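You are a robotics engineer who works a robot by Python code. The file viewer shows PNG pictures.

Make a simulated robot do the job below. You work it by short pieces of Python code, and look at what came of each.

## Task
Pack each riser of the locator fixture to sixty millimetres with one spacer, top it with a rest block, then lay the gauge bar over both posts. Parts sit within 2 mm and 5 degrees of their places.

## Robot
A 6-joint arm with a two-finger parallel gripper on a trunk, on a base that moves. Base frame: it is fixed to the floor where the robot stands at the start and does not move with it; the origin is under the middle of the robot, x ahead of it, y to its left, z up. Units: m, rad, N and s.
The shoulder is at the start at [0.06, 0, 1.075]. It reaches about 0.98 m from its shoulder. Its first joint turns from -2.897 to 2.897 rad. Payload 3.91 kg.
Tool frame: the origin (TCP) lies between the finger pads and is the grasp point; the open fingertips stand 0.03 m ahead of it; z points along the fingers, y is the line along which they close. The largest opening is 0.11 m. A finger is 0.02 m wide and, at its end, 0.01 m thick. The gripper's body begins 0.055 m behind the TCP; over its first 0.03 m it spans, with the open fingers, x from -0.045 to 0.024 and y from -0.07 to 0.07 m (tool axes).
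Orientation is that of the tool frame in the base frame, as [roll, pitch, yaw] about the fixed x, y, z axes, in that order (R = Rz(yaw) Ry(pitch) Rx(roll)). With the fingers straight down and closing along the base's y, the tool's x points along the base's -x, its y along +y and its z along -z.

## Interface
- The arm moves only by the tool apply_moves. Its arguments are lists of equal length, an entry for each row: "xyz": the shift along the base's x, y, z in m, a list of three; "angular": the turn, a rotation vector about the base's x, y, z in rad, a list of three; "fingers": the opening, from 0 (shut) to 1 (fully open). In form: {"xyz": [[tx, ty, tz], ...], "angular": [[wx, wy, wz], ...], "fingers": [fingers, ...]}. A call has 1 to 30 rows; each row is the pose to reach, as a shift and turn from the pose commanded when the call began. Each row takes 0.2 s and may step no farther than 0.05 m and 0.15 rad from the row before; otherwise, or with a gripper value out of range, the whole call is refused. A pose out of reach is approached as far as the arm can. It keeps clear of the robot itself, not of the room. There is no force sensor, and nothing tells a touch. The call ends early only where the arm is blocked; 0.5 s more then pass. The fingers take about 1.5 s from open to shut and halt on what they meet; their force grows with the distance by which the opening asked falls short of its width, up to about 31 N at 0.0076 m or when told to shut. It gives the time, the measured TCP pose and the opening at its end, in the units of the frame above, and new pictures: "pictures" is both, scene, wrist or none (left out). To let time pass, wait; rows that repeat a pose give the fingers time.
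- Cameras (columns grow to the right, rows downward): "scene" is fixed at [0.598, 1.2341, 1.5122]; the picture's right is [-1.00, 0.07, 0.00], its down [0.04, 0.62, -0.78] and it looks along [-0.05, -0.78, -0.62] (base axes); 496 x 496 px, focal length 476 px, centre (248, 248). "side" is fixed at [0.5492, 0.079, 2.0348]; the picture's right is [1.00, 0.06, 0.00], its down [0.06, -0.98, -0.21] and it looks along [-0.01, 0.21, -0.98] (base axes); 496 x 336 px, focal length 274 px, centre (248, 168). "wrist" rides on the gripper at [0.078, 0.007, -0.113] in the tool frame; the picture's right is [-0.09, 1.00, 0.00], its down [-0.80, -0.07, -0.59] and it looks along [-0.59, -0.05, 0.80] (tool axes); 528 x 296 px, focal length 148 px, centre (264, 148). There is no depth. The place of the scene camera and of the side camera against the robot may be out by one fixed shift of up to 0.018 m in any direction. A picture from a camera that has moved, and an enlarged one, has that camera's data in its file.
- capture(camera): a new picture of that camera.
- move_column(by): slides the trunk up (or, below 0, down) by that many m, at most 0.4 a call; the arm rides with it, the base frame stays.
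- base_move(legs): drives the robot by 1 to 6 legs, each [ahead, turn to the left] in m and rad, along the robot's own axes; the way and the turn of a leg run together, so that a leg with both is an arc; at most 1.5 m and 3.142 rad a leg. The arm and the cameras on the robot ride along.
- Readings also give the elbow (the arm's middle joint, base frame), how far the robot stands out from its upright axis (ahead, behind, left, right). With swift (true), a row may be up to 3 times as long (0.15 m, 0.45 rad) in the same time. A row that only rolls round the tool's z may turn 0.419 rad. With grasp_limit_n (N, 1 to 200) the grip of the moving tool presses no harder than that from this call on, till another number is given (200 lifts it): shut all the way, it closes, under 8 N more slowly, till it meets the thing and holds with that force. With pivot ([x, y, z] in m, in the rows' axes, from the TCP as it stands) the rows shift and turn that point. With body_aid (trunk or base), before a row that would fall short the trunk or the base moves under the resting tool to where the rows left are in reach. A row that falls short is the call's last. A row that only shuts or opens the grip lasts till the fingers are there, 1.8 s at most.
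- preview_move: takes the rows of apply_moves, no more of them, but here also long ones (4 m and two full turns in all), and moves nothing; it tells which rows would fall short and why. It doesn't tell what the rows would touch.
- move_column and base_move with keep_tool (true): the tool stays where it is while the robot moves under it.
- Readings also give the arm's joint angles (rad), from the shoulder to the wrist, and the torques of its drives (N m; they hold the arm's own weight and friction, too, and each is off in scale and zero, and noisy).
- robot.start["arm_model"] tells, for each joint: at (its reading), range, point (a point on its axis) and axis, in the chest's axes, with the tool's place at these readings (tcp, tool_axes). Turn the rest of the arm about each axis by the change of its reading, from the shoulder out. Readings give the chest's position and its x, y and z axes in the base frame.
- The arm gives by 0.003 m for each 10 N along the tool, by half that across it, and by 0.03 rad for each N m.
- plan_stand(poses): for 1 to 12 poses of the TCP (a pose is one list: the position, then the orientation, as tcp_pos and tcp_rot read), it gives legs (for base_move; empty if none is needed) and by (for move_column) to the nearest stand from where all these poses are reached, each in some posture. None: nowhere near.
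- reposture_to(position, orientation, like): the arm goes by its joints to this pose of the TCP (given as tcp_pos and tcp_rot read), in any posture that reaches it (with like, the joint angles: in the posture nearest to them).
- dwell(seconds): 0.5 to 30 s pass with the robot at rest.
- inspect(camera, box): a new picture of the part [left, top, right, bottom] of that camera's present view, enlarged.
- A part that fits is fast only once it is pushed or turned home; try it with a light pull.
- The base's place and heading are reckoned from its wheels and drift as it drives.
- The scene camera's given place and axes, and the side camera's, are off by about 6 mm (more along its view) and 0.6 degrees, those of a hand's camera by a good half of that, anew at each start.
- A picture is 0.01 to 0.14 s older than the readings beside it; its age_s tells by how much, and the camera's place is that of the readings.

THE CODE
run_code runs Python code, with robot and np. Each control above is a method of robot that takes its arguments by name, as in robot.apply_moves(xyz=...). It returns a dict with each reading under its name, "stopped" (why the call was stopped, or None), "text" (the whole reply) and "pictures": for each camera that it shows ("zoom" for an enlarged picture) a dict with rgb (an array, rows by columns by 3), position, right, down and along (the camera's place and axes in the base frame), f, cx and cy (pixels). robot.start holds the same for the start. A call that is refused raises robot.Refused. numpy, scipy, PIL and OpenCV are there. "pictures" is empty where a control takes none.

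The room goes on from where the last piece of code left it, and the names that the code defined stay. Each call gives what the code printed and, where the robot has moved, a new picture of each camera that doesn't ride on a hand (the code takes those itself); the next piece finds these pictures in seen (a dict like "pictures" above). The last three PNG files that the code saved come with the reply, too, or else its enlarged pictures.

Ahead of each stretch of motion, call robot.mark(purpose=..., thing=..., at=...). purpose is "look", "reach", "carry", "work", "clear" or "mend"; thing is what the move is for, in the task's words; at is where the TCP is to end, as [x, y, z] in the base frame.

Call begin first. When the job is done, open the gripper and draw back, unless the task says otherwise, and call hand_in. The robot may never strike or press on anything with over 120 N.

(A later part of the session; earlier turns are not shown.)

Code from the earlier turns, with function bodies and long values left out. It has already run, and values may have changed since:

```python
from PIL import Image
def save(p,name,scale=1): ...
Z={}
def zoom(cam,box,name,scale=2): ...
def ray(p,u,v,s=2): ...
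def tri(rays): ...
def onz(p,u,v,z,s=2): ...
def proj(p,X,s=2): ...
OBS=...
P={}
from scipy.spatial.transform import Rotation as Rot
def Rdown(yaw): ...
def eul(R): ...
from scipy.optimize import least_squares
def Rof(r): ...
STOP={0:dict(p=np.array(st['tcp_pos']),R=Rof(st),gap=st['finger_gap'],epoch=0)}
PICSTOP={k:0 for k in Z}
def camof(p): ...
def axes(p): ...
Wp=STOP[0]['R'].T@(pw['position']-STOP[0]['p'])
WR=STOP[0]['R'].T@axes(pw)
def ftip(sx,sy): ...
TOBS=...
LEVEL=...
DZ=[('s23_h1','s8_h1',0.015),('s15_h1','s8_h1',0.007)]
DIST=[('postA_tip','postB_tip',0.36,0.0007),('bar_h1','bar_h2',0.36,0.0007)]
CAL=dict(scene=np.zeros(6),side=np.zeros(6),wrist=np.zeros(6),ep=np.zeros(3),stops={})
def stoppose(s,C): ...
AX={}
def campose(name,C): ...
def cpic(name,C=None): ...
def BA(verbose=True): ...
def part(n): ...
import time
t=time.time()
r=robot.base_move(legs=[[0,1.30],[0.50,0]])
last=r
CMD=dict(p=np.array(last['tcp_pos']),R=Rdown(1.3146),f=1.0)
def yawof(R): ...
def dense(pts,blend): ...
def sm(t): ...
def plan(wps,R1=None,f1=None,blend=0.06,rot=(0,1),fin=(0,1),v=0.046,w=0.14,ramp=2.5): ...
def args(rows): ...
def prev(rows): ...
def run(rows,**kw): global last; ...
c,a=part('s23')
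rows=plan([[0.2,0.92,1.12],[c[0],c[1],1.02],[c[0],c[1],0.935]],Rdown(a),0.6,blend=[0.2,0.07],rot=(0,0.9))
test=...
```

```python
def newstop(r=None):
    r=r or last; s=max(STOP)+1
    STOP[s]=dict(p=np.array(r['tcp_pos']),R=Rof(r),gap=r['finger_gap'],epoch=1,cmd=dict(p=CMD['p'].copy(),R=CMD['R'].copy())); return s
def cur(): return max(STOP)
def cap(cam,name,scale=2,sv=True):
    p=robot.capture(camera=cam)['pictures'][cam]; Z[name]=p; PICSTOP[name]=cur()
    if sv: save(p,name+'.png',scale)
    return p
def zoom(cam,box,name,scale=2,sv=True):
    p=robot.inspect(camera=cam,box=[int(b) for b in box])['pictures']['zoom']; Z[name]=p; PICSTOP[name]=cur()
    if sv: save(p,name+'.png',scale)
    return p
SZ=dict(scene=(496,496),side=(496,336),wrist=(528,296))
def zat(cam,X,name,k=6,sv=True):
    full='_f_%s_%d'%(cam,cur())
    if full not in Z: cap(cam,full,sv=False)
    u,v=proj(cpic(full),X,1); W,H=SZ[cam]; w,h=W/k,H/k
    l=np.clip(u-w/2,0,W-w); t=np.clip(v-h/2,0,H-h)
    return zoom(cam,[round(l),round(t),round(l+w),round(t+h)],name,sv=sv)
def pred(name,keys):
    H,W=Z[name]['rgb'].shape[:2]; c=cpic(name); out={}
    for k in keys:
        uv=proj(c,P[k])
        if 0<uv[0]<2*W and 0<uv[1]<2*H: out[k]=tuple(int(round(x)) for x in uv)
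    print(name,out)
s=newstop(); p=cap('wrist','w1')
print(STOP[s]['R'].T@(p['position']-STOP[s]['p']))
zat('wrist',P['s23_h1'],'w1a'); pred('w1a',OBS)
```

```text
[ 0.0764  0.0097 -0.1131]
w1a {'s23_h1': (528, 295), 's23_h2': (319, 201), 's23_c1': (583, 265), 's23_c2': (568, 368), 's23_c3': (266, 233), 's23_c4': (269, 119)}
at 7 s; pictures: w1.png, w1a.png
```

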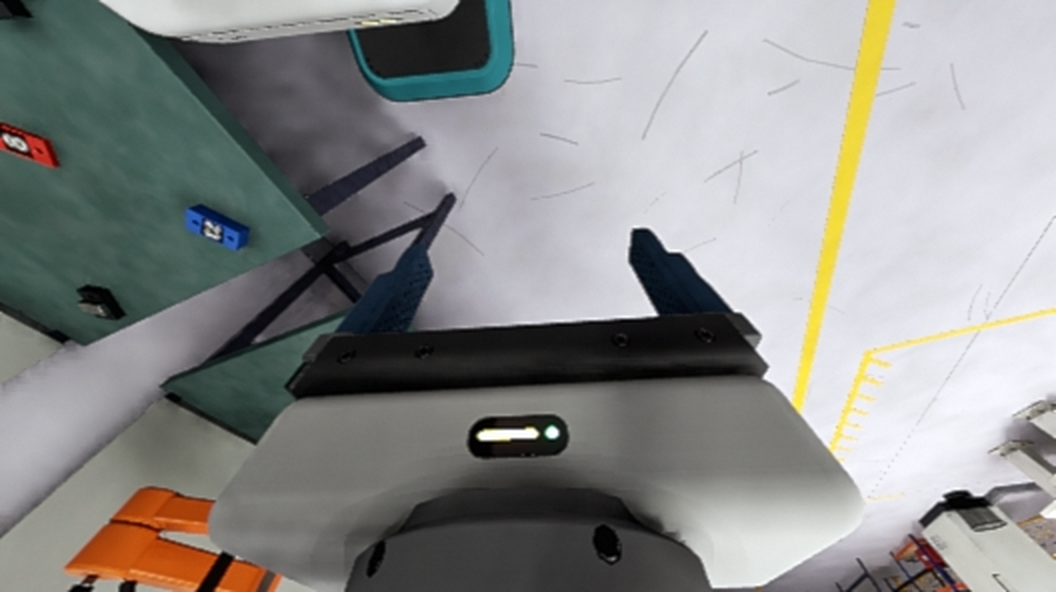

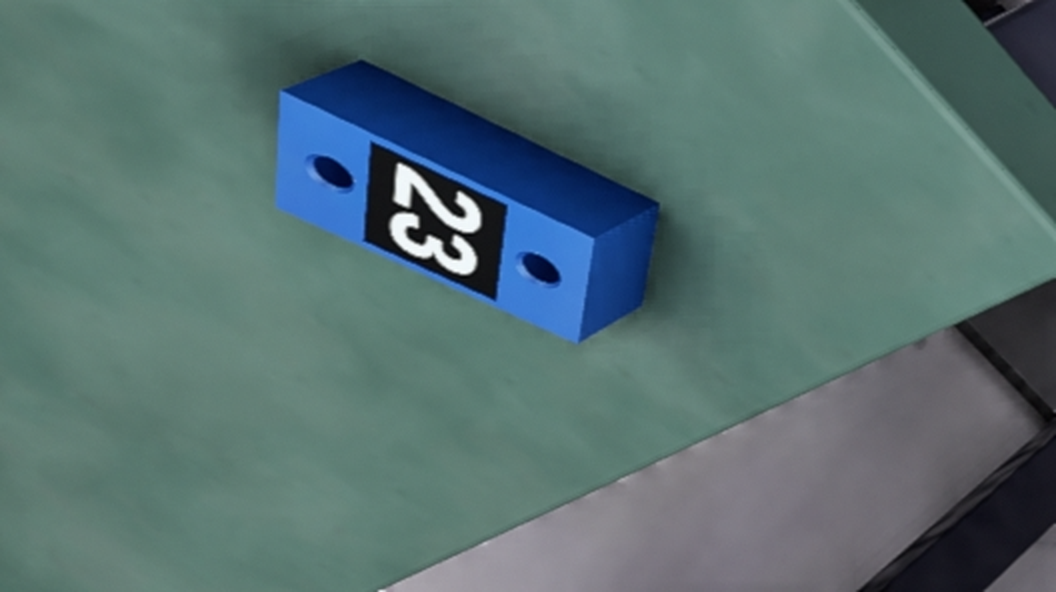

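```python
def add(name,d,sg=1.5):
    for k,(u,v) in d.items():
        OBS.setdefault(k,[]); OBS[k]=[o for o in OBS[k] if o[0]!=name]+[(name,u,v,sg)]
add('w1a',{'s23_h1':(539,269),'s23_h2':(330,172),'s23_c1':(594,238),'s23_c2':(579,343),'s23_c3':(276,207),'s23_c4':(280,90)})
zat('wrist',P['s8_h1'],'w1b'); pred('w1b',OBS)
zat('wrist',P['kC_h1'],'w1c'); pred('w1c',OBS)
print(p['position'],STOP[1]['R'].T@axes(p))
```

```text
w1b {'s8_h1': (213, 295), 's8_c1': (239, 237), 's8_c2': (310, 394)}
w1c {'kC_h1': (526, 295), 'kC_h2': (608, 403), 'kC_c1': (572, 279), 'kC_c2': (688, 436), 'kC_c3': (567, 417), 'kC_c4': (438, 255)}
[-0.0663  0.7649  1.2735] [[-0.0887 -0.802  -0.5906]
 [ 0.9961 -0.0711 -0.0531]
 [ 0.0005 -0.593   0.8052]]
at 7 s; pictures: w1b.png, w1c.png
```

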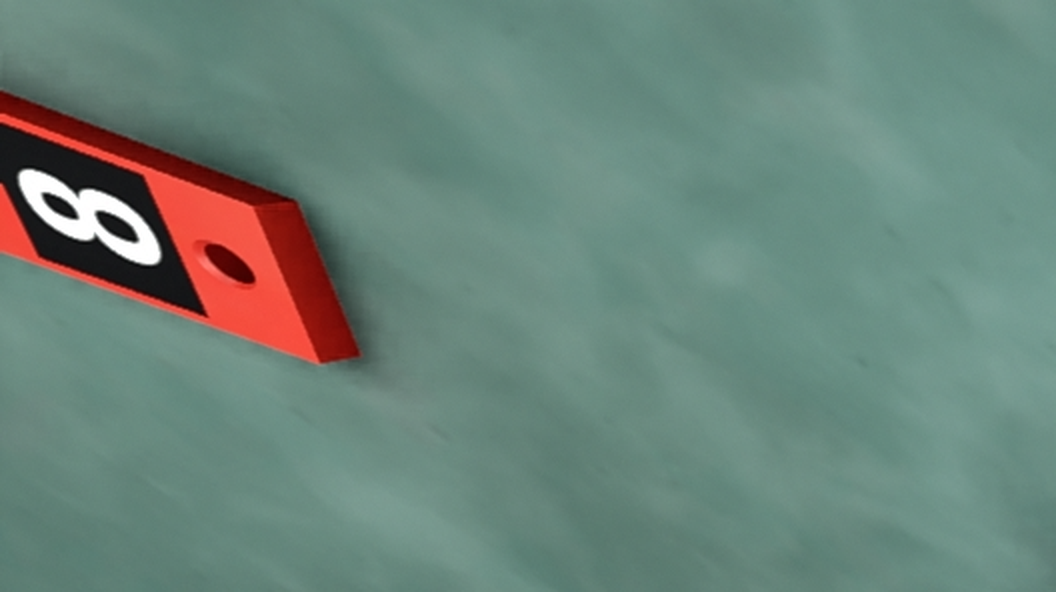

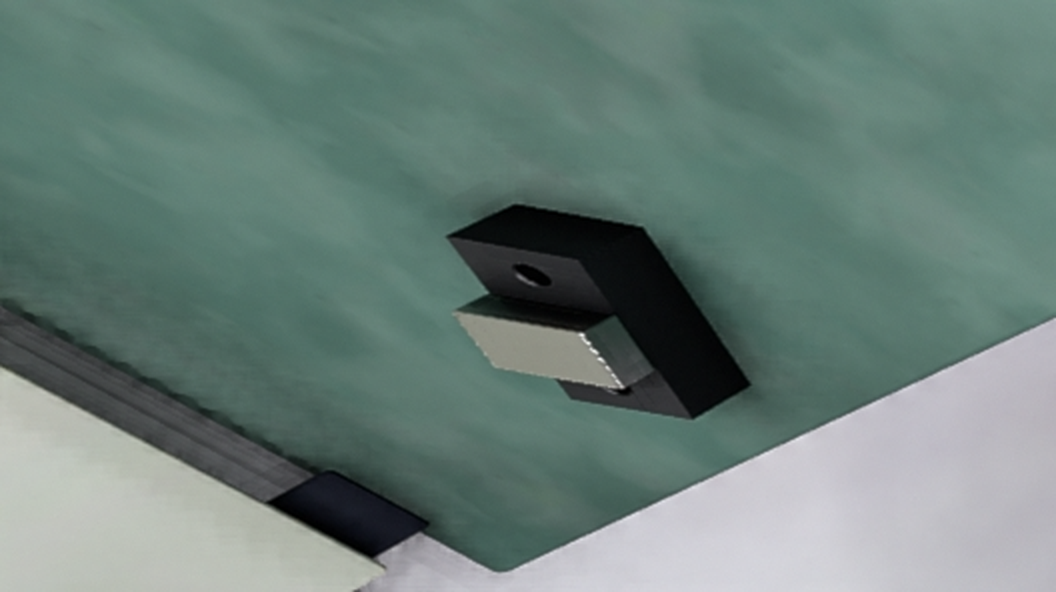

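```python
add('w1b',{'s8_h1':(224,264),'s8_c1':(254,206),'s8_c2':(319,365)})
add('w1c',{'kC_h1':(532,275),'kC_c1':(578,259),'kC_c2':(692,420),'kC_c3':(571,399),'kC_c4':(446,237)})
CAL['wrist'][:3]+=Wp-np.array([0.078,0.007,-0.113]); Wp=np.array([0.078,0.007,-0.113])
D=BA()
c,a=part('s23'); print(c,np.degrees(a))
robot.mark(purpose='reach',thing='23 mm spacer',at=[float(c[0]),float(c[1]),0.858])
rows=plan([[0.2,0.92,1.12],[c[0],c[1],1.02],[c[0],c[1],0.925]],Rdown(a),0.6,blend=[0.2,0.07],rot=(0,0.9))
r=run(rows); s=newstop(); p=cap('wrist','w2'); print(STOP[s]['R'].T@(p['position']-STOP[s]['p']), CMD['R'].T@(p['position']-CMD['p']))
```

```text
scene [-0.0061 -0.0087 -0.015  -0.0001  0.0021 -0.007 ]
side [-0.0061 -0.0093 -0.0133  0.0006 -0.0011  0.0001]
wrist [-0.0003 -0.0007 -0.0036  0.0003  0.0025 -0.0033]
ep [-0.0047 -0.0075  0.0021]
wrist sd [0.0004 0.0004 0.0005 0.0015 0.0017 0.0028]
p2n [0.6563 0.219  0.9086] sd [0.0024 0.0025 0.0008]
{'a1': 0.7, 'b1': 1.5, 'a2': 1.1, 'b2': 1.7, 'b3': 1.2, 'w0e': 1.0, 'a4': 1.0, 'b4': 3.1, 'w1b': 1.6, 'a5': 1.0, 'b5': 2.6, 'a7': 0.9, 'b6': 1.7, 'w0a': 1.2, 'w1a': 1.1, 'a6': 1.0, 'w0b': 0.9, 'a8': 0.8, 'b7': 2.0, 'w0d': 1.1, 'w1c': 1.2, 'a9': 1.2, 'b8': 0.9, 'w0c': 0.6, 'T0w0b': 5.9, 'T1w0b': 4.4, 'T2w0c': 6.8, 'T3w0c': 7.1, 'T4g0': 3.8, 'T5g0': 3.1}
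{0: array([-0.    , -0.    , -0.0001,  0.0004, -0.001 ,  0.    ]), 1: array([ 0.    ,  0.    ,  0.0001, -0.0015,  0.0008,  0.0005])}
[0.4656 0.7811 0.8426] -55.243602241269585
t 12.0 rows 21 tcp [0.4648, 0.7812, 0.9246] err [-0.0008  0.0001 -0.0004] rot err [-0.0018 -0.0044  0.0006] gap 0.0653 q [0.651, 0.389, 0.0, 2.229, -0.007, 0.52, 1.632] tau [-0.1, -21.92, 0.01, -5.04, 0.06, -0.14, -0.09] chest [0.1306, 0.4749, 1.0751]
[ 0.0793  0.0077 -0.1128] [ 0.0803  0.0068 -0.1121]
at 12 s; pictures: scene, side, w2.png
```

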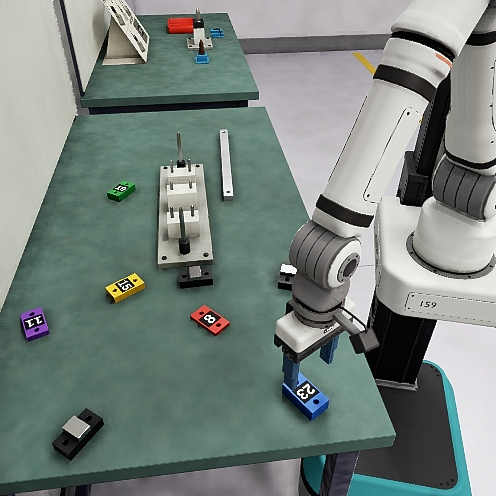

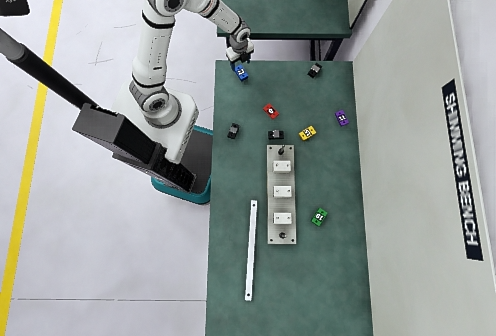

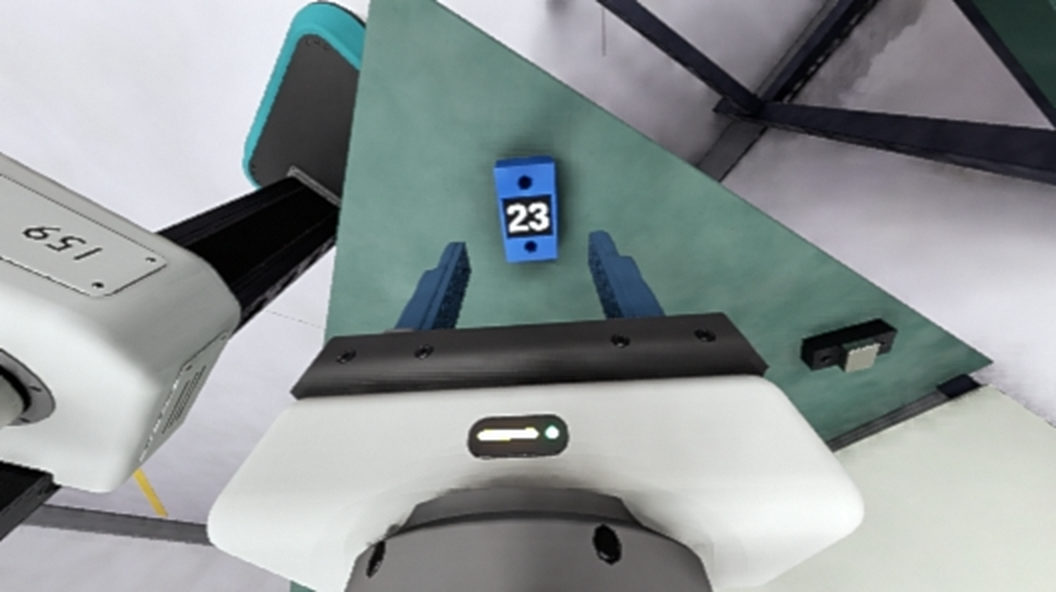

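```python
def tpred(name):
    tp,tR=stoppose(PICSTOP[name],CAL); g=STOP[PICSTOP[name]]['gap']
    print(name,'tips',[(sx,sy,proj(cpic(name),tp+tR@ftip(sx,sy)(g)).round(0).tolist()) for sx in (1,-1) for sy in (1,-1)])
zoom('wrist',[210,76,316,136],'w2a'); pred('w2a',OBS); tpred('w2a')
zat('wrist',P['kC_h1']*.5+P['kC_h2']*.5,'w2b'); pred('w2b',OBS)
zoom('scene',[268,335,350,417],'g2'); tpred('g2')
```

```text
w2a {'s23_h1': (526, 154), 's23_h2': (553, 468), 's23_c1': (372, 80), 's23_c2': (668, 53), 's23_c3': (681, 522), 's23_c4': (437, 541)}
w2a tips [(1, 1, [834.0, 390.0]), (1, -1, [234.0, 437.0]), (-1, 1, [828.0, 551.0]), (-1, -1, [269.0, 592.0])]
w2b {'kC_h1': (373, 334), 'kC_h2': (695, 254), 'kC_c1': (310, 291), 'kC_c2': (799, 165), 'kC_c3': (752, 297), 'kC_c4': (290, 410)}
g2 tips [(1, 1, [360.0, 633.0]), (1, -1, [729.0, 361.0]), (-1, 1, [249.0, 526.0]), (-1, -1, [617.0, 264.0])]
at 12 s; pictures: w2a.png, w2b.png, g2.png
```

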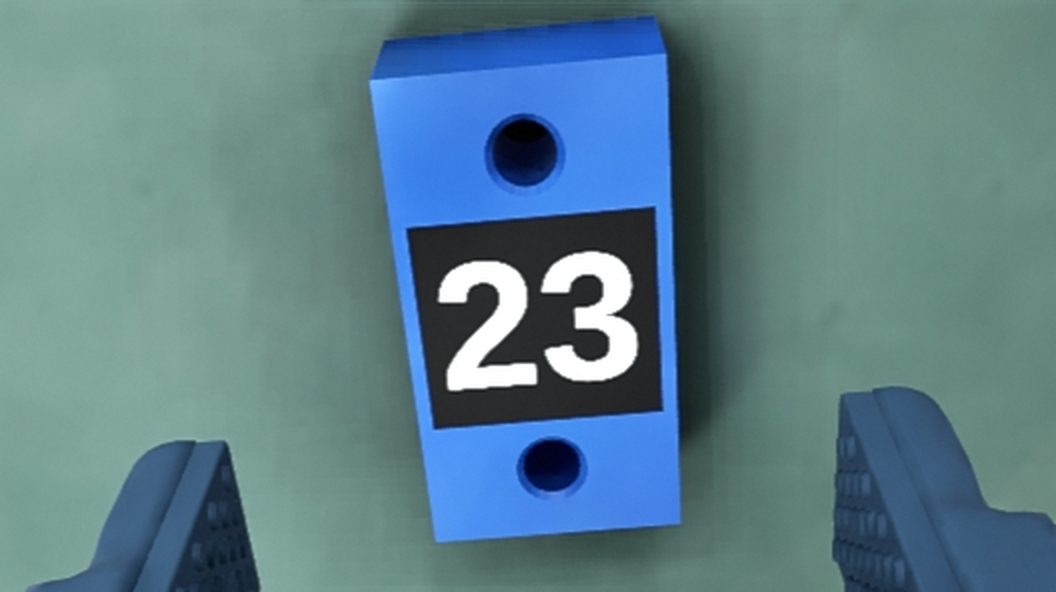

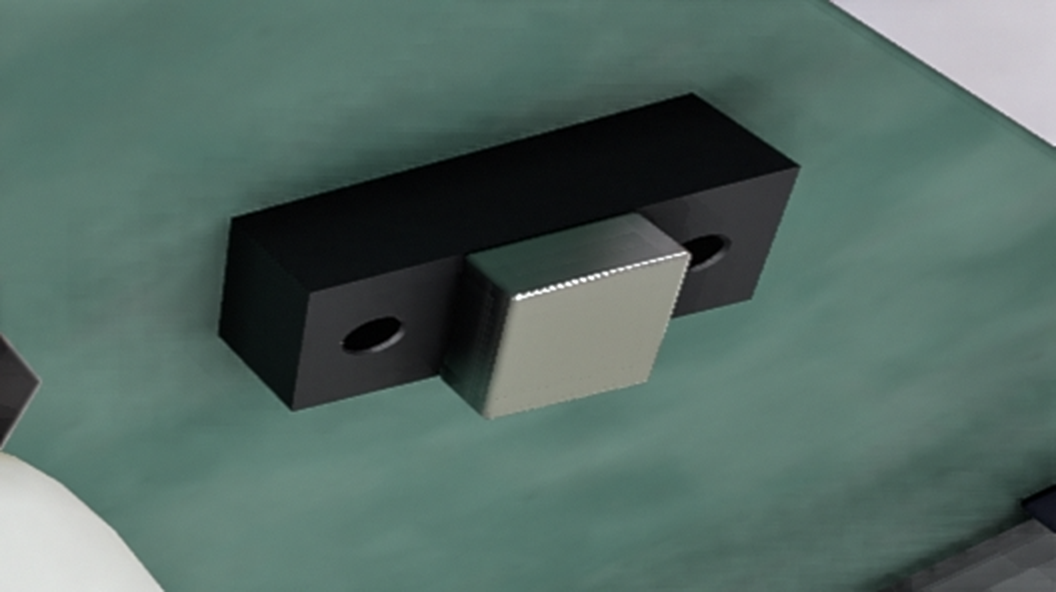

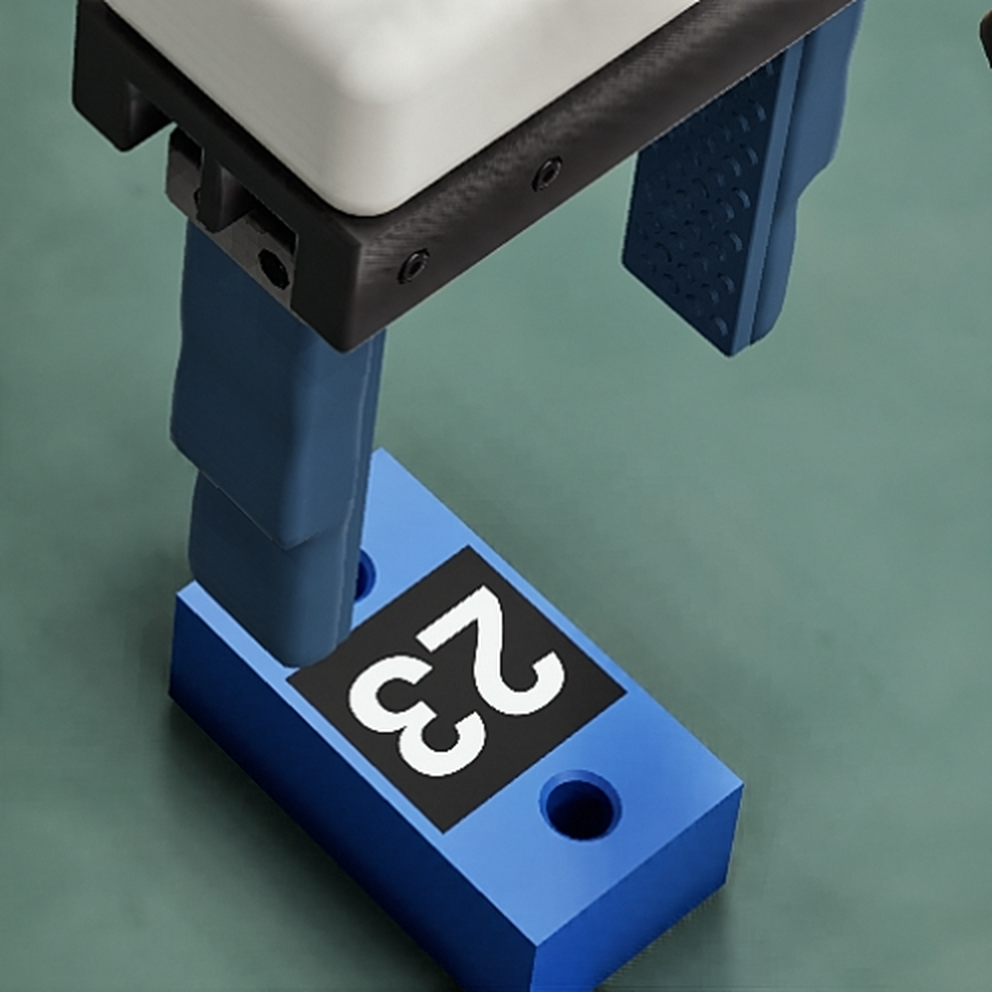

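```python
add('w2a',{'s23_h1':(525,154),'s23_h2':(552,468),'s23_c1':(370,80),'s23_c2':(667,53),'s23_c3':(681,524),'s23_c4':(436,543)})
add('w2b',{'kC_h1':(373,335),'kC_c1':(309,293),'kC_c2':(800,166),'kC_c3':(751,299),'kC_c4':(292,411)})
def ftip(sx,sy): return lambda g: np.array([sx*0.0097,sy*(g/2+0.0006),0.0298])
TOBS=[('w0b',ftip(1,1),196,226,4),('w0b',ftip(-1,1),169,417,4),('w0c',ftip(1,-1),863,84,4),('w0c',ftip(-1,-1),921,263,4),
('g0',ftip(1,-1),402,681,3),('g0',ftip(-1,-1),296,683,3),('g2',ftip(1,-1),730,358,3),('g2',ftip(-1,-1),621,263,3),
('w2a',ftip(1,1),840,393,4),('w2a',ftip(-1,1),833,551,4),('w2a',ftip(1,-1),227,440,4)]
D=BA()
c,a=part('s23'); print(c,np.degrees(a)); TAB=c[2]-0.023
def fopen(w): return (w+0.0007)/0.11
def shut(**kw): return run([(CMD['p'].copy(),CMD['R'].copy(),0.0)],**kw)
rows=plan([[c[0],c[1],TAB+0.035]],Rdown(a),fopen(0.052),v=0.025,ramp=2)
r=run(rows); r=shut(); s=newstop()
zoom('wrist',[210,100,316,160],'w3a')
```

```text
scene [-0.0065 -0.0084 -0.0144 -0.0001  0.0021 -0.0063]
side [-0.0058 -0.009  -0.0124  0.0004 -0.0011  0.0007]
wrist [-0.0002 -0.0007 -0.0042  0.0004  0.0028 -0.004 ]
ep [-0.0045 -0.0075  0.0019]
wrist sd [0.0003 0.0003 0.0004 0.0012 0.0016 0.0018]
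p2n [0.6565 0.2193 0.9092] sd [0.0011 0.0011 0.0006]
{'a1': 0.7, 'b1': 1.5, 'a2': 1.1, 'b2': 1.7, 'b3': 1.2, 'w0e': 0.9, 'a4': 1.0, 'b4': 3.1, 'w1b': 1.5, 'a5': 1.0, 'b5': 2.6, 'a7': 0.6, 'b6': 1.8, 'w0a': 1.1, 'w1a': 1.2, 'w2a': 0.9, 'a6': 1.1, 'w0b': 0.8, 'a8': 1.3, 'b7': 2.3, 'w0d': 1.3, 'w1c': 1.1, 'w2b': 0.7, 'a9': 1.2, 'b8': 0.9, 'w0c': 0.5, 'T0w0b': 2.1, 'T1w0b': 0.2, 'T2w0c': 1.9, 'T3w0c': 0.6, 'T4g0': 3.1, 'T5g0': 2.5, 'T6g2': 0.9, 'T7g2': 1.0, 'T8w2a': 2.0, 'T9w2a': 1.9, 'T10w2a': 1.9}
{0: array([-0.    , -0.    , -0.0001,  0.0003, -0.0016,  0.    ]), 1: array([-0.    ,  0.    ,  0.0001, -0.0013,  0.0007,  0.0005]), 2: array([ 0.    , -0.    , -0.0001,  0.0004,  0.0004, -0.    ])}
[0.4654 0.7813 0.8432] -55.192498725722906
t 13.4 rows 5 tcp [0.4653, 0.7807, 0.8539] err [-0.0001 -0.0006 -0.0013] rot err [-0.0029 -0.0028 -0.0023] gap 0.0539 q [0.651, 0.557, 0.0, 2.238, -0.01, 0.346, 1.637] tau [-0.19, -24.66, -0.01, -3.79, -0.02, -0.18, -0.05] chest [0.1306, 0.4749, 1.0752]
t 14.5 rows 1 tcp [0.4651, 0.7804, 0.8536] err [-0.0003 -0.0009 -0.0016] rot err [-0.0029 -0.0028 -0.0023] gap 0.0379 q [0.651, 0.557, 0.0, 2.238, -0.01, 0.346, 1.635] tau [-0.43, -24.15, -0.02, -4.09, -0.5, -0.31, 0.18] chest [0.1305, 0.4749, 1.0751]
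at 15 s; pictures: scene, side, w3a.png
```

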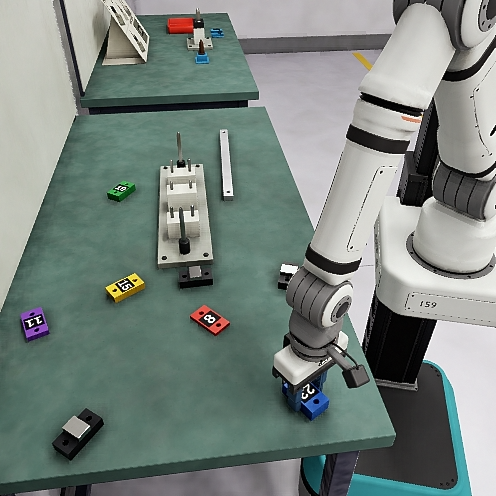

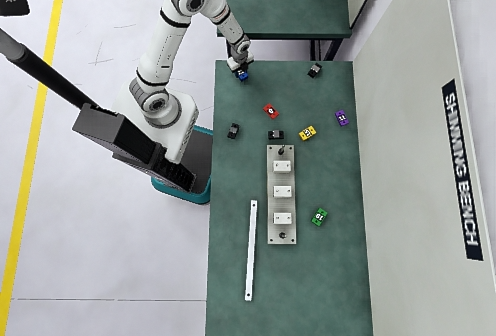

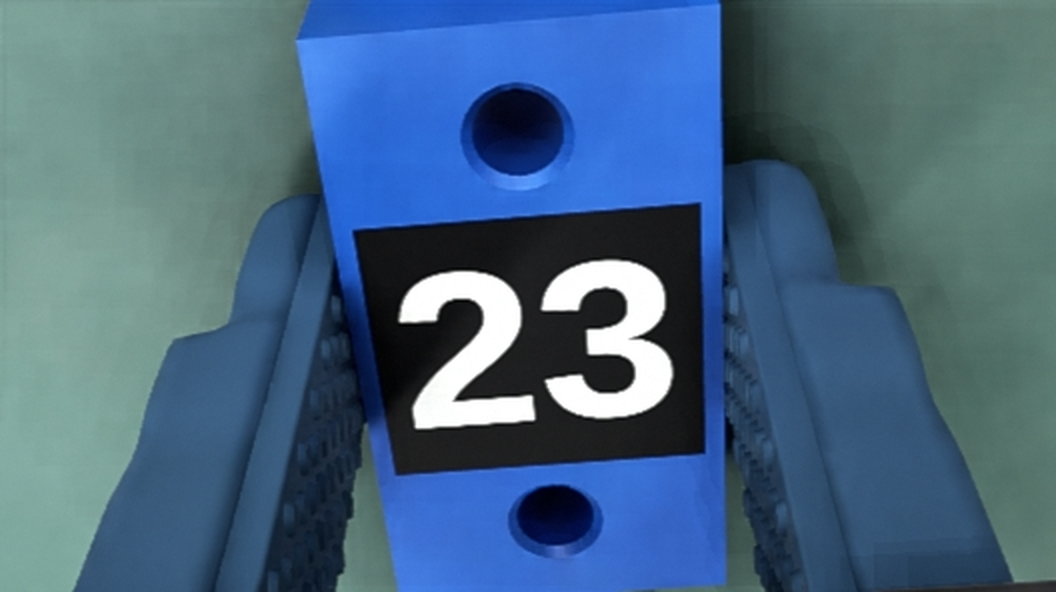

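```python
def intool(name,u,v,zt):
    # point in tool frame on plane z=zt from a wrist picture
    d=CAL['wrist']; o=Wp+d[:3]; A=Rot.from_rotvec(d[3:]).as_matrix()@WR; p=Z[name]
    dd=A@np.array([(u/2-p['cx'])/p['f'],(v/2-p['cy'])/p['f'],1]); return o+dd*(zt-o[2])/dd[2]
zt=STOP[cur()]['p'][2]-part('s23')[0][2]; print('top in tool z',zt)
for k,uv in dict(h1=(517,136),h2=(556,521),c1=(297,41),c2=(720,4)).items(): print(k,intool('w3a',*uv,zt))
def fixt():
    pins=np.array([P[k] for k in ['p1n','p1f','p2n','p2f','p3n','p3f']]); d=P['postA_tip']-P['postB_tip']
    return [(P['p%dn'%i]+P['p%df'%i])/2 for i in (1,2,3)],np.arctan2(d[1],d[0])-np.pi/2
RC,FY=fixt(); print(RC,np.degrees(FY),[np.degrees(np.arctan2(*(P['p%df'%i]-P['p%dn'%i])[1::-1])) for i in (1,2,3)])
t=RC[2]; p0=CMD['p'].copy()
robot.mark(purpose='carry',thing='23 mm spacer',at=[float(t[0]),float(t[1]),0.906])
rows=plan([[p0[0],p0[1],0.96],[t[0]-0.03,t[1]+0.07,0.995],[t[0],t[1],0.985],[t[0],t[1],t[2]+0.034+0.016]],Rdown(FY),0.0,blend=[0.07,0.05,0.02],rot=(0.08,0.85))
print(prev(rows))
r=run(rows); s=newstop(); p=cap('wrist','w4')
```

```text
top in tool z 0.010428179020736894
h1 [ 0.0231 -0.      0.0104]
h2 [-0.0224  0.0002  0.0104]
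c1 [ 0.0337 -0.0187  0.0104]
c2 [0.0339 0.0188 0.0104]
[array([0.6735, 0.3301, 0.9092]), array([0.6797, 0.2205, 0.9091]), array([0.6856, 0.1109, 0.9092])] 3.1940813798238343 [np.float64(3.203715725560943), np.float64(3.2026881954031308), np.float64(2.72207503790922)]
every row is in reach
t 19.1 rows 20 tcp [0.6847, 0.111, 0.958] err [-0.0009  0.0001 -0.0012] rot err [ 0.0007 -0.002   0.0018] gap 0.0002 q [1.979, 0.899, 0.0, 1.136, 0.002, 1.107, -0.723] tau [-0.54, -39.42, -0.06, -7.39, -0.1, -0.15, -0.02] chest [0.1305, 0.4745, 1.0751]
at 19 s; pictures: scene, side, w4.png
```

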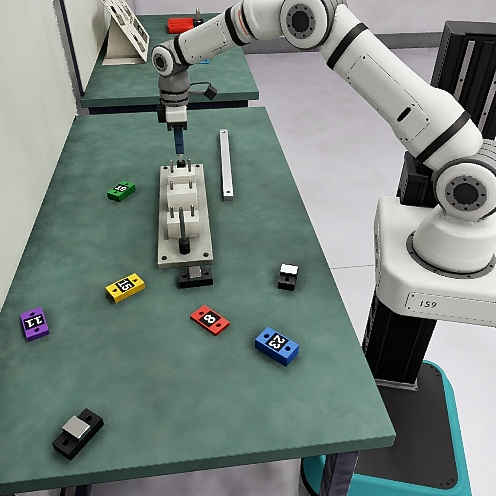

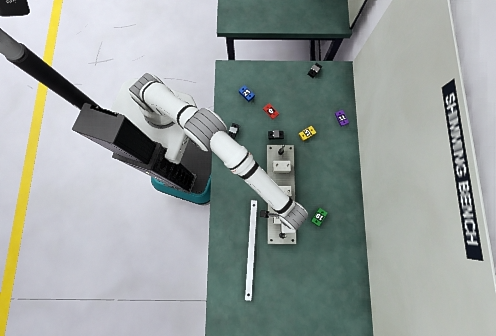

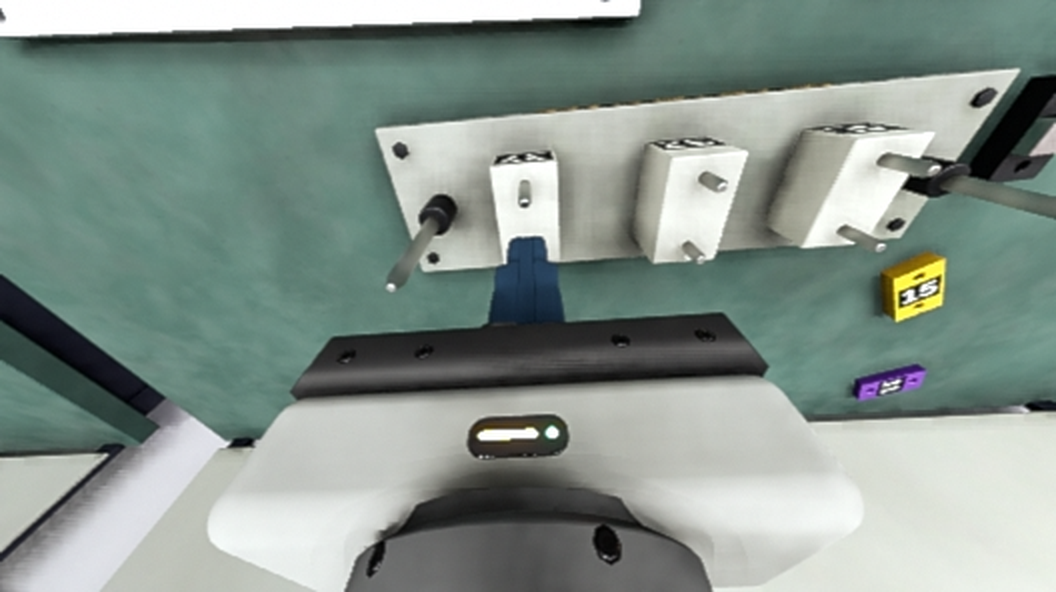

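```python
zoom('scene',[236,305,318,387],'a10')
zoom('side',[210,66,292,122],'b10')
p=zoom('wrist',[230,50,480,100],'w4l',sv=False)
Image.fromarray(p['rgb'][::-1,::-1].copy()).resize((1584,888),Image.LANCZOS).save('w4l.png')
```

```text
at 19 s; pictures: a10.png, b10.png, w4l.png
```

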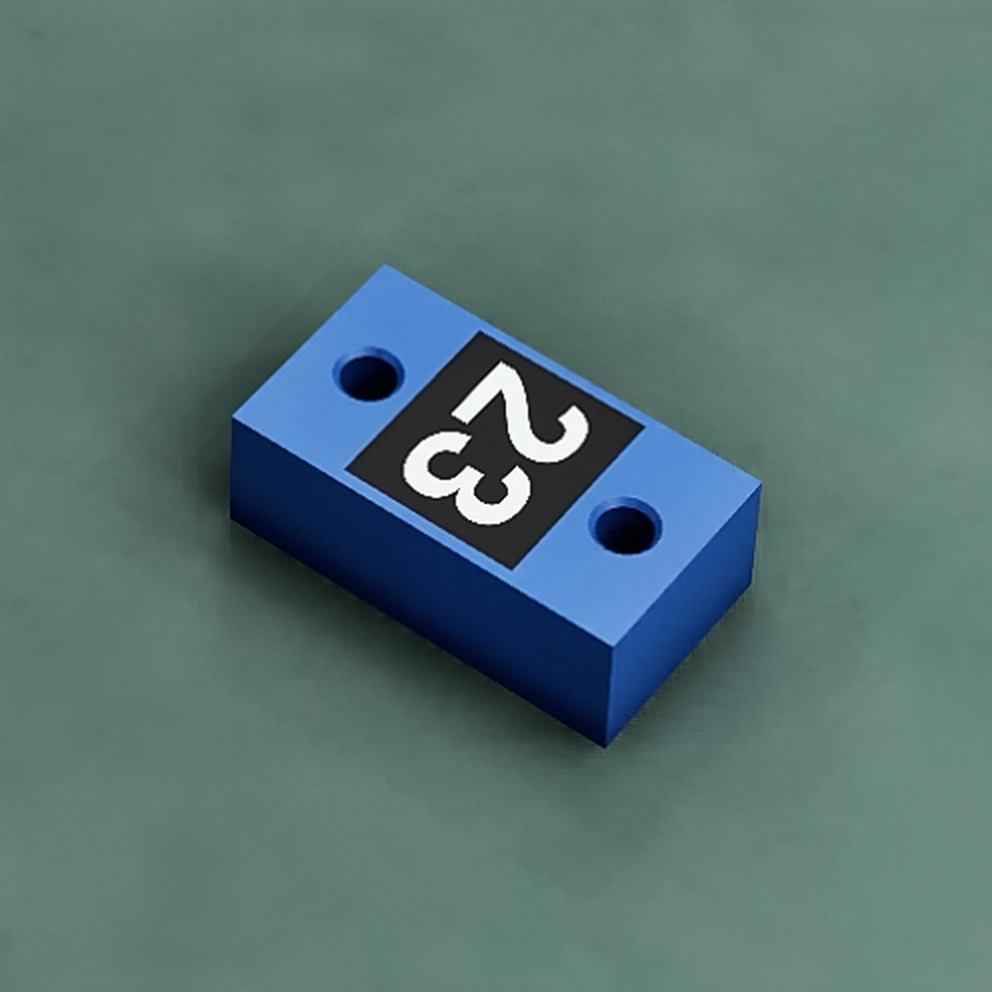

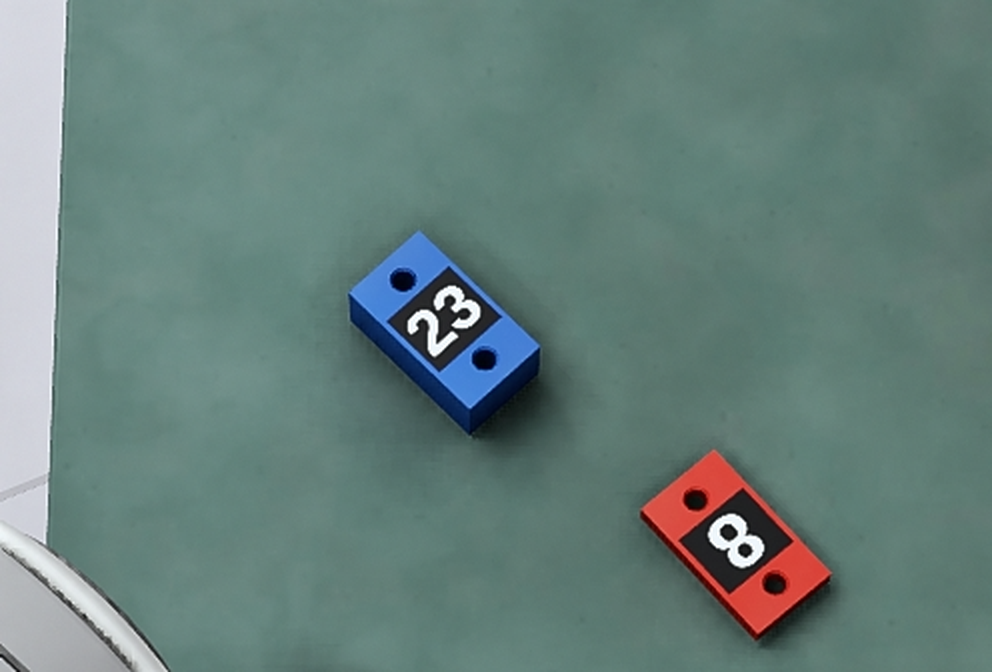

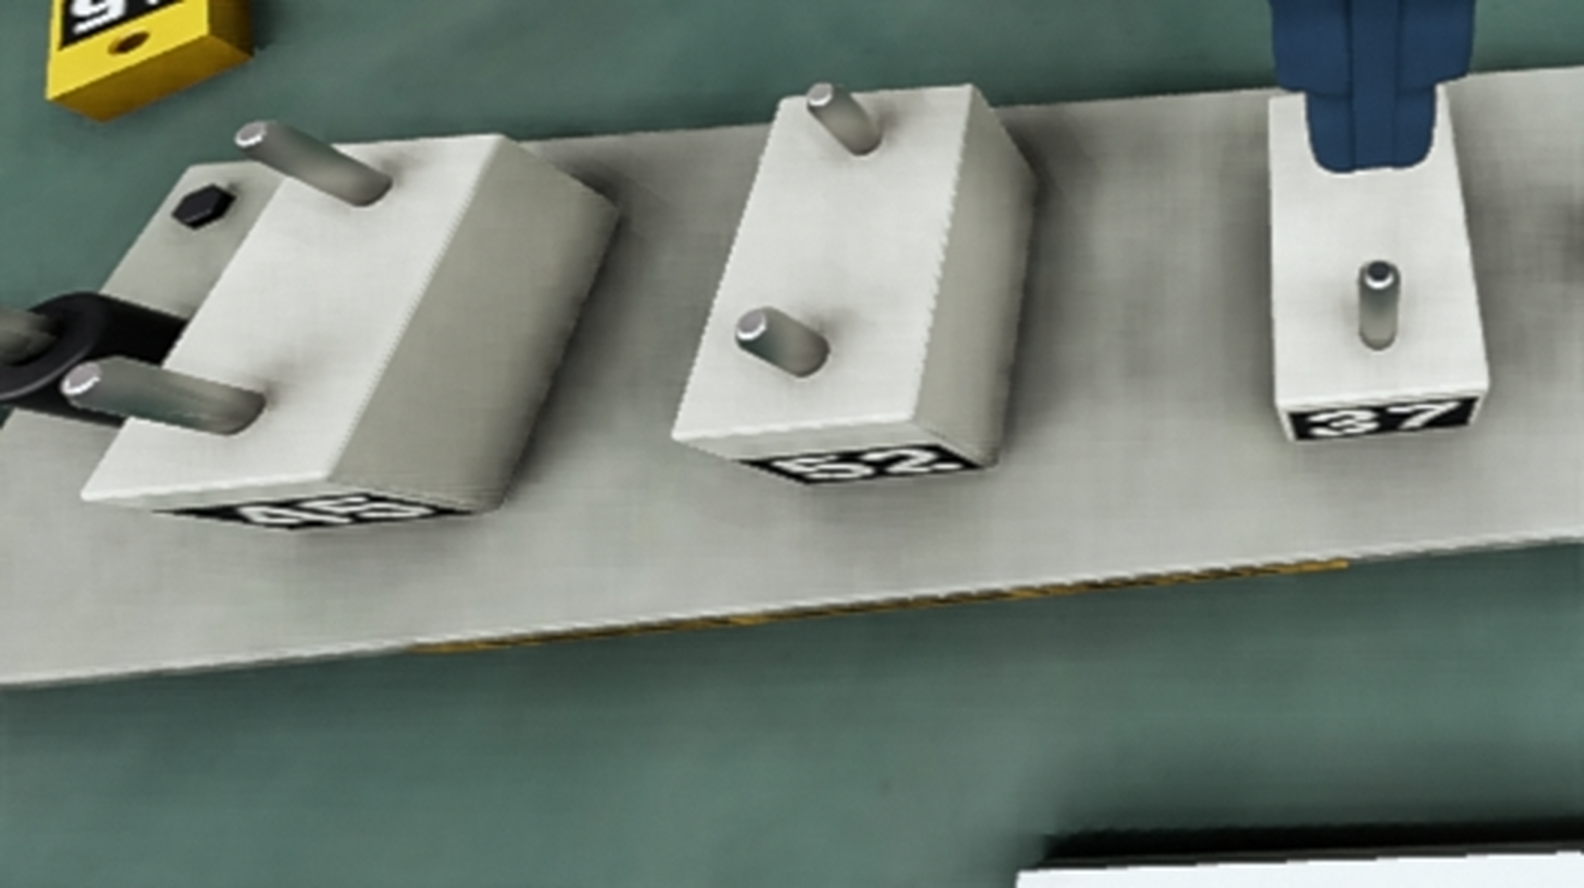

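```python
zoom('wrist',[180,62,330,150],'w4a'); pred('w4a',OBS)
zoom('wrist',[300,62,420,135],'w4b'); pred('w4b',OBS)
zoom('wrist',[385,30,528,135],'w4c'); pred('w4c',OBS)
```

```text
w4a {'postB_tip': (122, 547), 'p3n': (578, 261), 'p3f': (597, 495), 'boltBn': (154, 85), 'boltBf': (268, 452), 'plBn': (67, 10), 'plBf': (232, 493), 'r2_Bf': (1008, 464), 'r3_An': (686, 119), 'r3_Af': (694, 450), 'r3_Bn': (457, 140), 'r3_Bf': (505, 465)}
w4b {'p2n': (547, 248), 'p2f': (455, 549), 'r1_Bf': (863, 496), 'r2_An': (649, 99), 'r2_Af': (505, 539), 'r2_Bn': (338, 127), 'r2_Bf': (255, 559)}
w4c {'p1n': (722, 305), 'p1f': (568, 526), 'p2n': (122, 353), 'p2f': (58, 562), 'boltAn': (870, 99), 'boltAf': (616, 463), 'plAn': (967, 14), 'plAf': (617, 498), 'r1_An': (723, 195), 'r1_Af': (518, 512), 'r1_Bn': (503, 216), 'r1_Bf': (342, 525), 'r2_An': (193, 249), 'r2_Af': (93, 555), 's15_c1': (748, 556), 'kA_h2': (969, 294), 'kA_c2': (1002, 329), 'kA_c3': (866, 344)}
at 19 s; pictures: w4a.png, w4b.png, w4c.png
```

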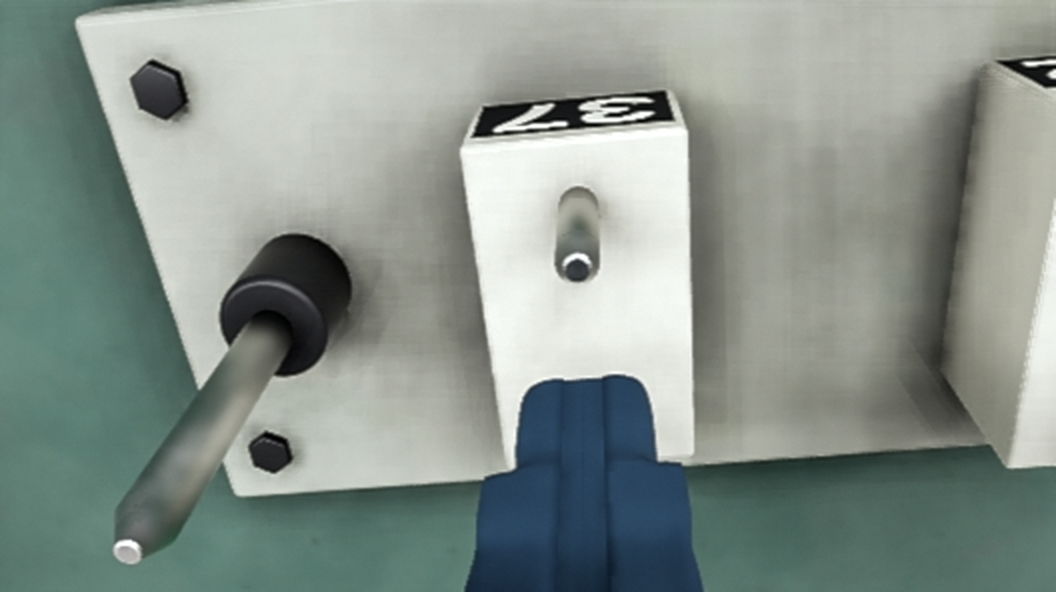

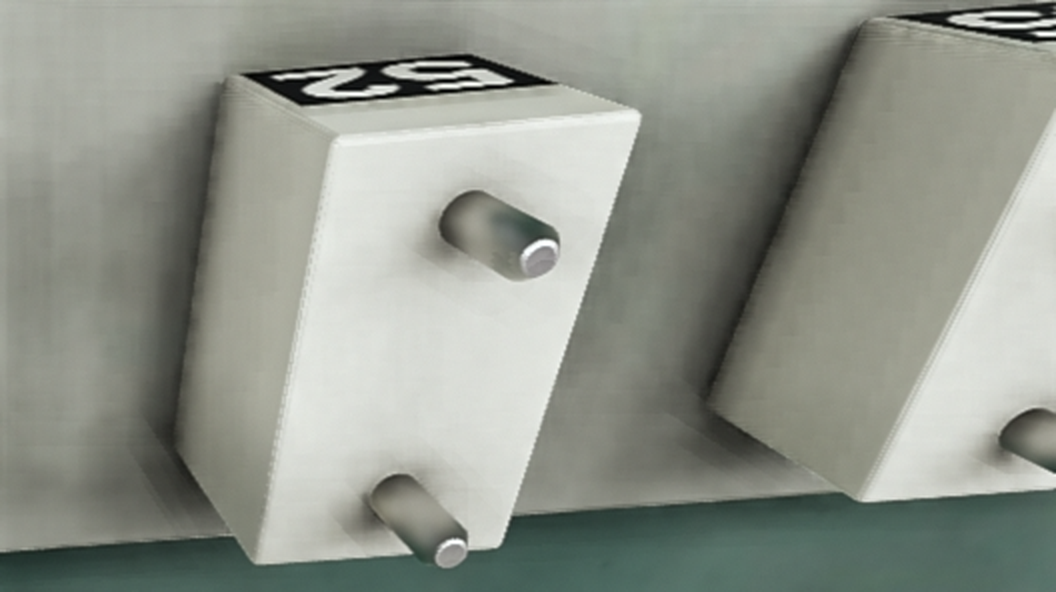

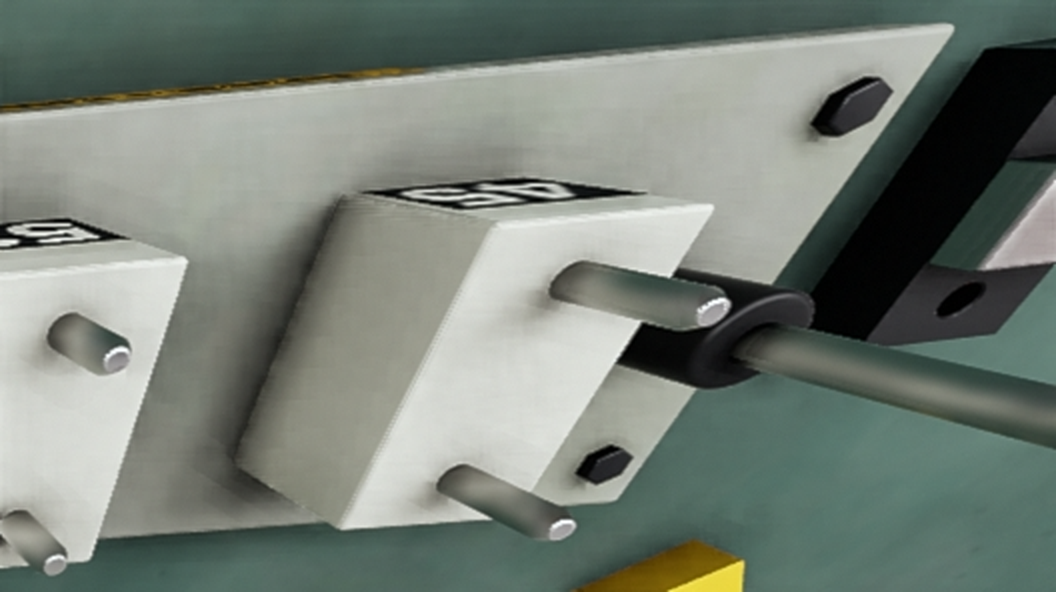

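```python
add('w4a',{'postB_tip':(127,551),'p3n':(577,268),'boltBn':(156,90),'boltBf':(269,454),'r3_An':(688,127),'r3_Af':(695,454),'r3_Bn':(460,148),'plBn':(75,17),'plBf':(236,497)},2)
add('w4b',{'p2n':(540,259),'p2f':(451,553),'r2_An':(641,111),'r2_Af':(501,546),'r2_Bn':(334,138),'r2_Bf':(254,564),'r1_Bf':(860,501)},2)
add('w4c',{'p1n':(713,311),'p1f':(562,529),'boltAn':(860,105),'boltAf':(610,465),'plAn':(956,24),'r1_An':(715,204),'r1_Bn':(497,223),'kA_h2':(961,299),'kA_c2':(997,334),'kA_c3':(864,346)},2)
for k,o in {'t23_h1':[('a10',625,526),('b10',403,279)],'t23_h2':[('a10',368,374),('b10',484,358)],'t23_c1':[('a10',761,482),('b10',349,293)],'t23_c2':[('a10',612,647),('b10',419,230)],'t23_c3':[('a10',231,417),('b10',540,347)],'t23_c4':[('a10',385,263),('b10',471,409)]}.items():
    OBS[k]=o; P[k]=tri([ray(cpic(n),u,v) for n,u,v in o])[0]
LEVEL[[i for i,L in enumerate(LEVEL) if L[0]=='s23_h1'][0]]+=['t23'+s for s in ['_h1','_h2','_c1','_c2','_c3','_c4']]
D=BA()
for n in ['s8','s15','t23','kA','kB','kC','bar']: c,a=part(n);print(n,c,np.degrees(a).round(2))
RC,FY=fixt(); print(RC,np.degrees(FY),P['postA_tip'],P['postB_tip'],P['plAn'])
```

```text
scene [-0.0068 -0.008  -0.0142  0.0001  0.0024 -0.0048]
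side [-0.0041 -0.0097 -0.0123  0.001  -0.0007  0.0022]
wrist [-0.0002 -0.0008 -0.0044  0.0003  0.0035 -0.0051]
ep [-0.0034 -0.008   0.0023]
wrist sd [0.0003 0.0002 0.0003 0.0011 0.0014 0.0012]
p2n [0.6577 0.2193 0.9088] sd [0.0004 0.0004 0.0004]
{'a1': 1.0, 'b1': 1.3, 'a2': 1.3, 'b2': 1.7, 'w4a': 1.5, 'w4c': 2.3, 'b3': 1.5, 'w4b': 1.3, 'w0e': 1.2, 'a4': 1.0, 'b4': 3.1, 'w1b': 1.4, 'a5': 1.0, 'b5': 2.6, 'a7': 0.6, 'b6': 1.8, 'w0a': 1.1, 'w1a': 1.0, 'w2a': 1.0, 'a6': 1.1, 'w0b': 0.8, 'a8': 1.4, 'b7': 2.2, 'w0d': 1.2, 'w1c': 1.1, 'w2b': 0.7, 'a9': 1.1, 'b8': 0.9, 'w0c': 0.3, 'a10': 0.5, 'b10': 1.3, 'T0w0b': 2.8, 'T1w0b': 1.0, 'T2w0c': 2.5, 'T3w0c': 0.9, 'T4g0': 3.0, 'T5g0': 2.6, 'T6g2': 0.9, 'T7g2': 0.9, 'T8w2a': 2.3, 'T9w2a': 2.0, 'T10w2a': 2.3}
{0: array([-0.    , -0.    , -0.0002,  0.0005, -0.0018,  0.    ]), 1: array([-0.    , -0.0001,  0.0001, -0.0011,  0.0008,  0.0005]), 2: array([ 0.0002,  0.0001, -0.0002,  0.0005,  0.0006,  0.0002]), 3: array([-0., -0.,  0., -0.,  0.,  0.]), 4: array([-0.0001, -0.    ,  0.0003, -0.0002,  0.0003,  0.0002])}
s8 [0.6178 0.5989 0.8279] -45.59
s15 [0.7885 0.5009 0.835 ] 36.32
t23 [0.4994 0.6768 0.843 ] -42.35
kA [0.646  0.4829 0.8379] 5.99
kB [0.4517 0.4888 0.8379] 72.68
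kC [0.8174 0.8209 0.8379] 55.16
bar [ 0.5661 -0.0209  0.8359] -89.94
[array([0.6744, 0.3302, 0.9088]), array([0.6808, 0.2207, 0.9087]), array([0.6869, 0.111 , 0.9088])] 3.2674573046312076 [0.6704 0.4001 0.9515] [0.6909 0.0409 0.9515] [0.6089 0.4312 0.8347]
at 19 s; pictures: none, as the robot has not moved
```

```python
TAB=0.8199
c,a=part('t23'); p0=CMD['p'].copy()
robot.mark(purpose='mend',thing='23 mm spacer',at=[float(c[0]),float(c[1]),TAB+0.0335])
rows=plan([[p0[0]-0.06,p0[1]+0.10,0.985],[c[0],c[1],0.955],[c[0],c[1],TAB+0.0335]],Rdown(a),fopen(0.056),blend=[0.05,0.06],rot=(0.03,0.8),fin=(0,0.5),ramp=3)
print(prev(rows))
r=run(rows); s=newstop(); zoom('wrist',[200,90,330,165],'w5a'); pred('w5a',OBS); tpred('w5a')
zat('scene',c+[0,0,0.02],'g5'); tpred('g5')
```

```text
every row is in reach
t 23.0 rows 18 tcp [0.4986, 0.6777, 0.8522] err [-0.0008  0.0009 -0.0012] rot err [-0.0033  0.0003  0.0016] gap 0.0575 q [0.927, 0.534, 0.0, 2.307, -0.007, 0.3, 1.136] tau [0.3, -23.68, 0.09, -3.25, 0.13, -0.18, -0.09] chest [0.1307, 0.4749, 1.0752]
w5a {'t23_h1': (504, 203), 't23_h2': (534, 511), 't23_c1': (325, 125), 't23_c2': (668, 97), 't23_c3': (671, 562), 't23_c4': (409, 578)}
w5a tips [(1, 1, [731.0, 206.0]), (1, -1, [301.0, 239.0]), (-1, 1, [728.0, 331.0]), (-1, -1, [327.0, 359.0])]
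g5 tips [(1, 1, [427.0, 839.0]), (1, -1, [653.0, 593.0]), (-1, 1, [320.0, 773.0]), (-1, -1, [549.0, 532.0])]
at 23 s; pictures: scene, side, w5a.png, g5.png
```

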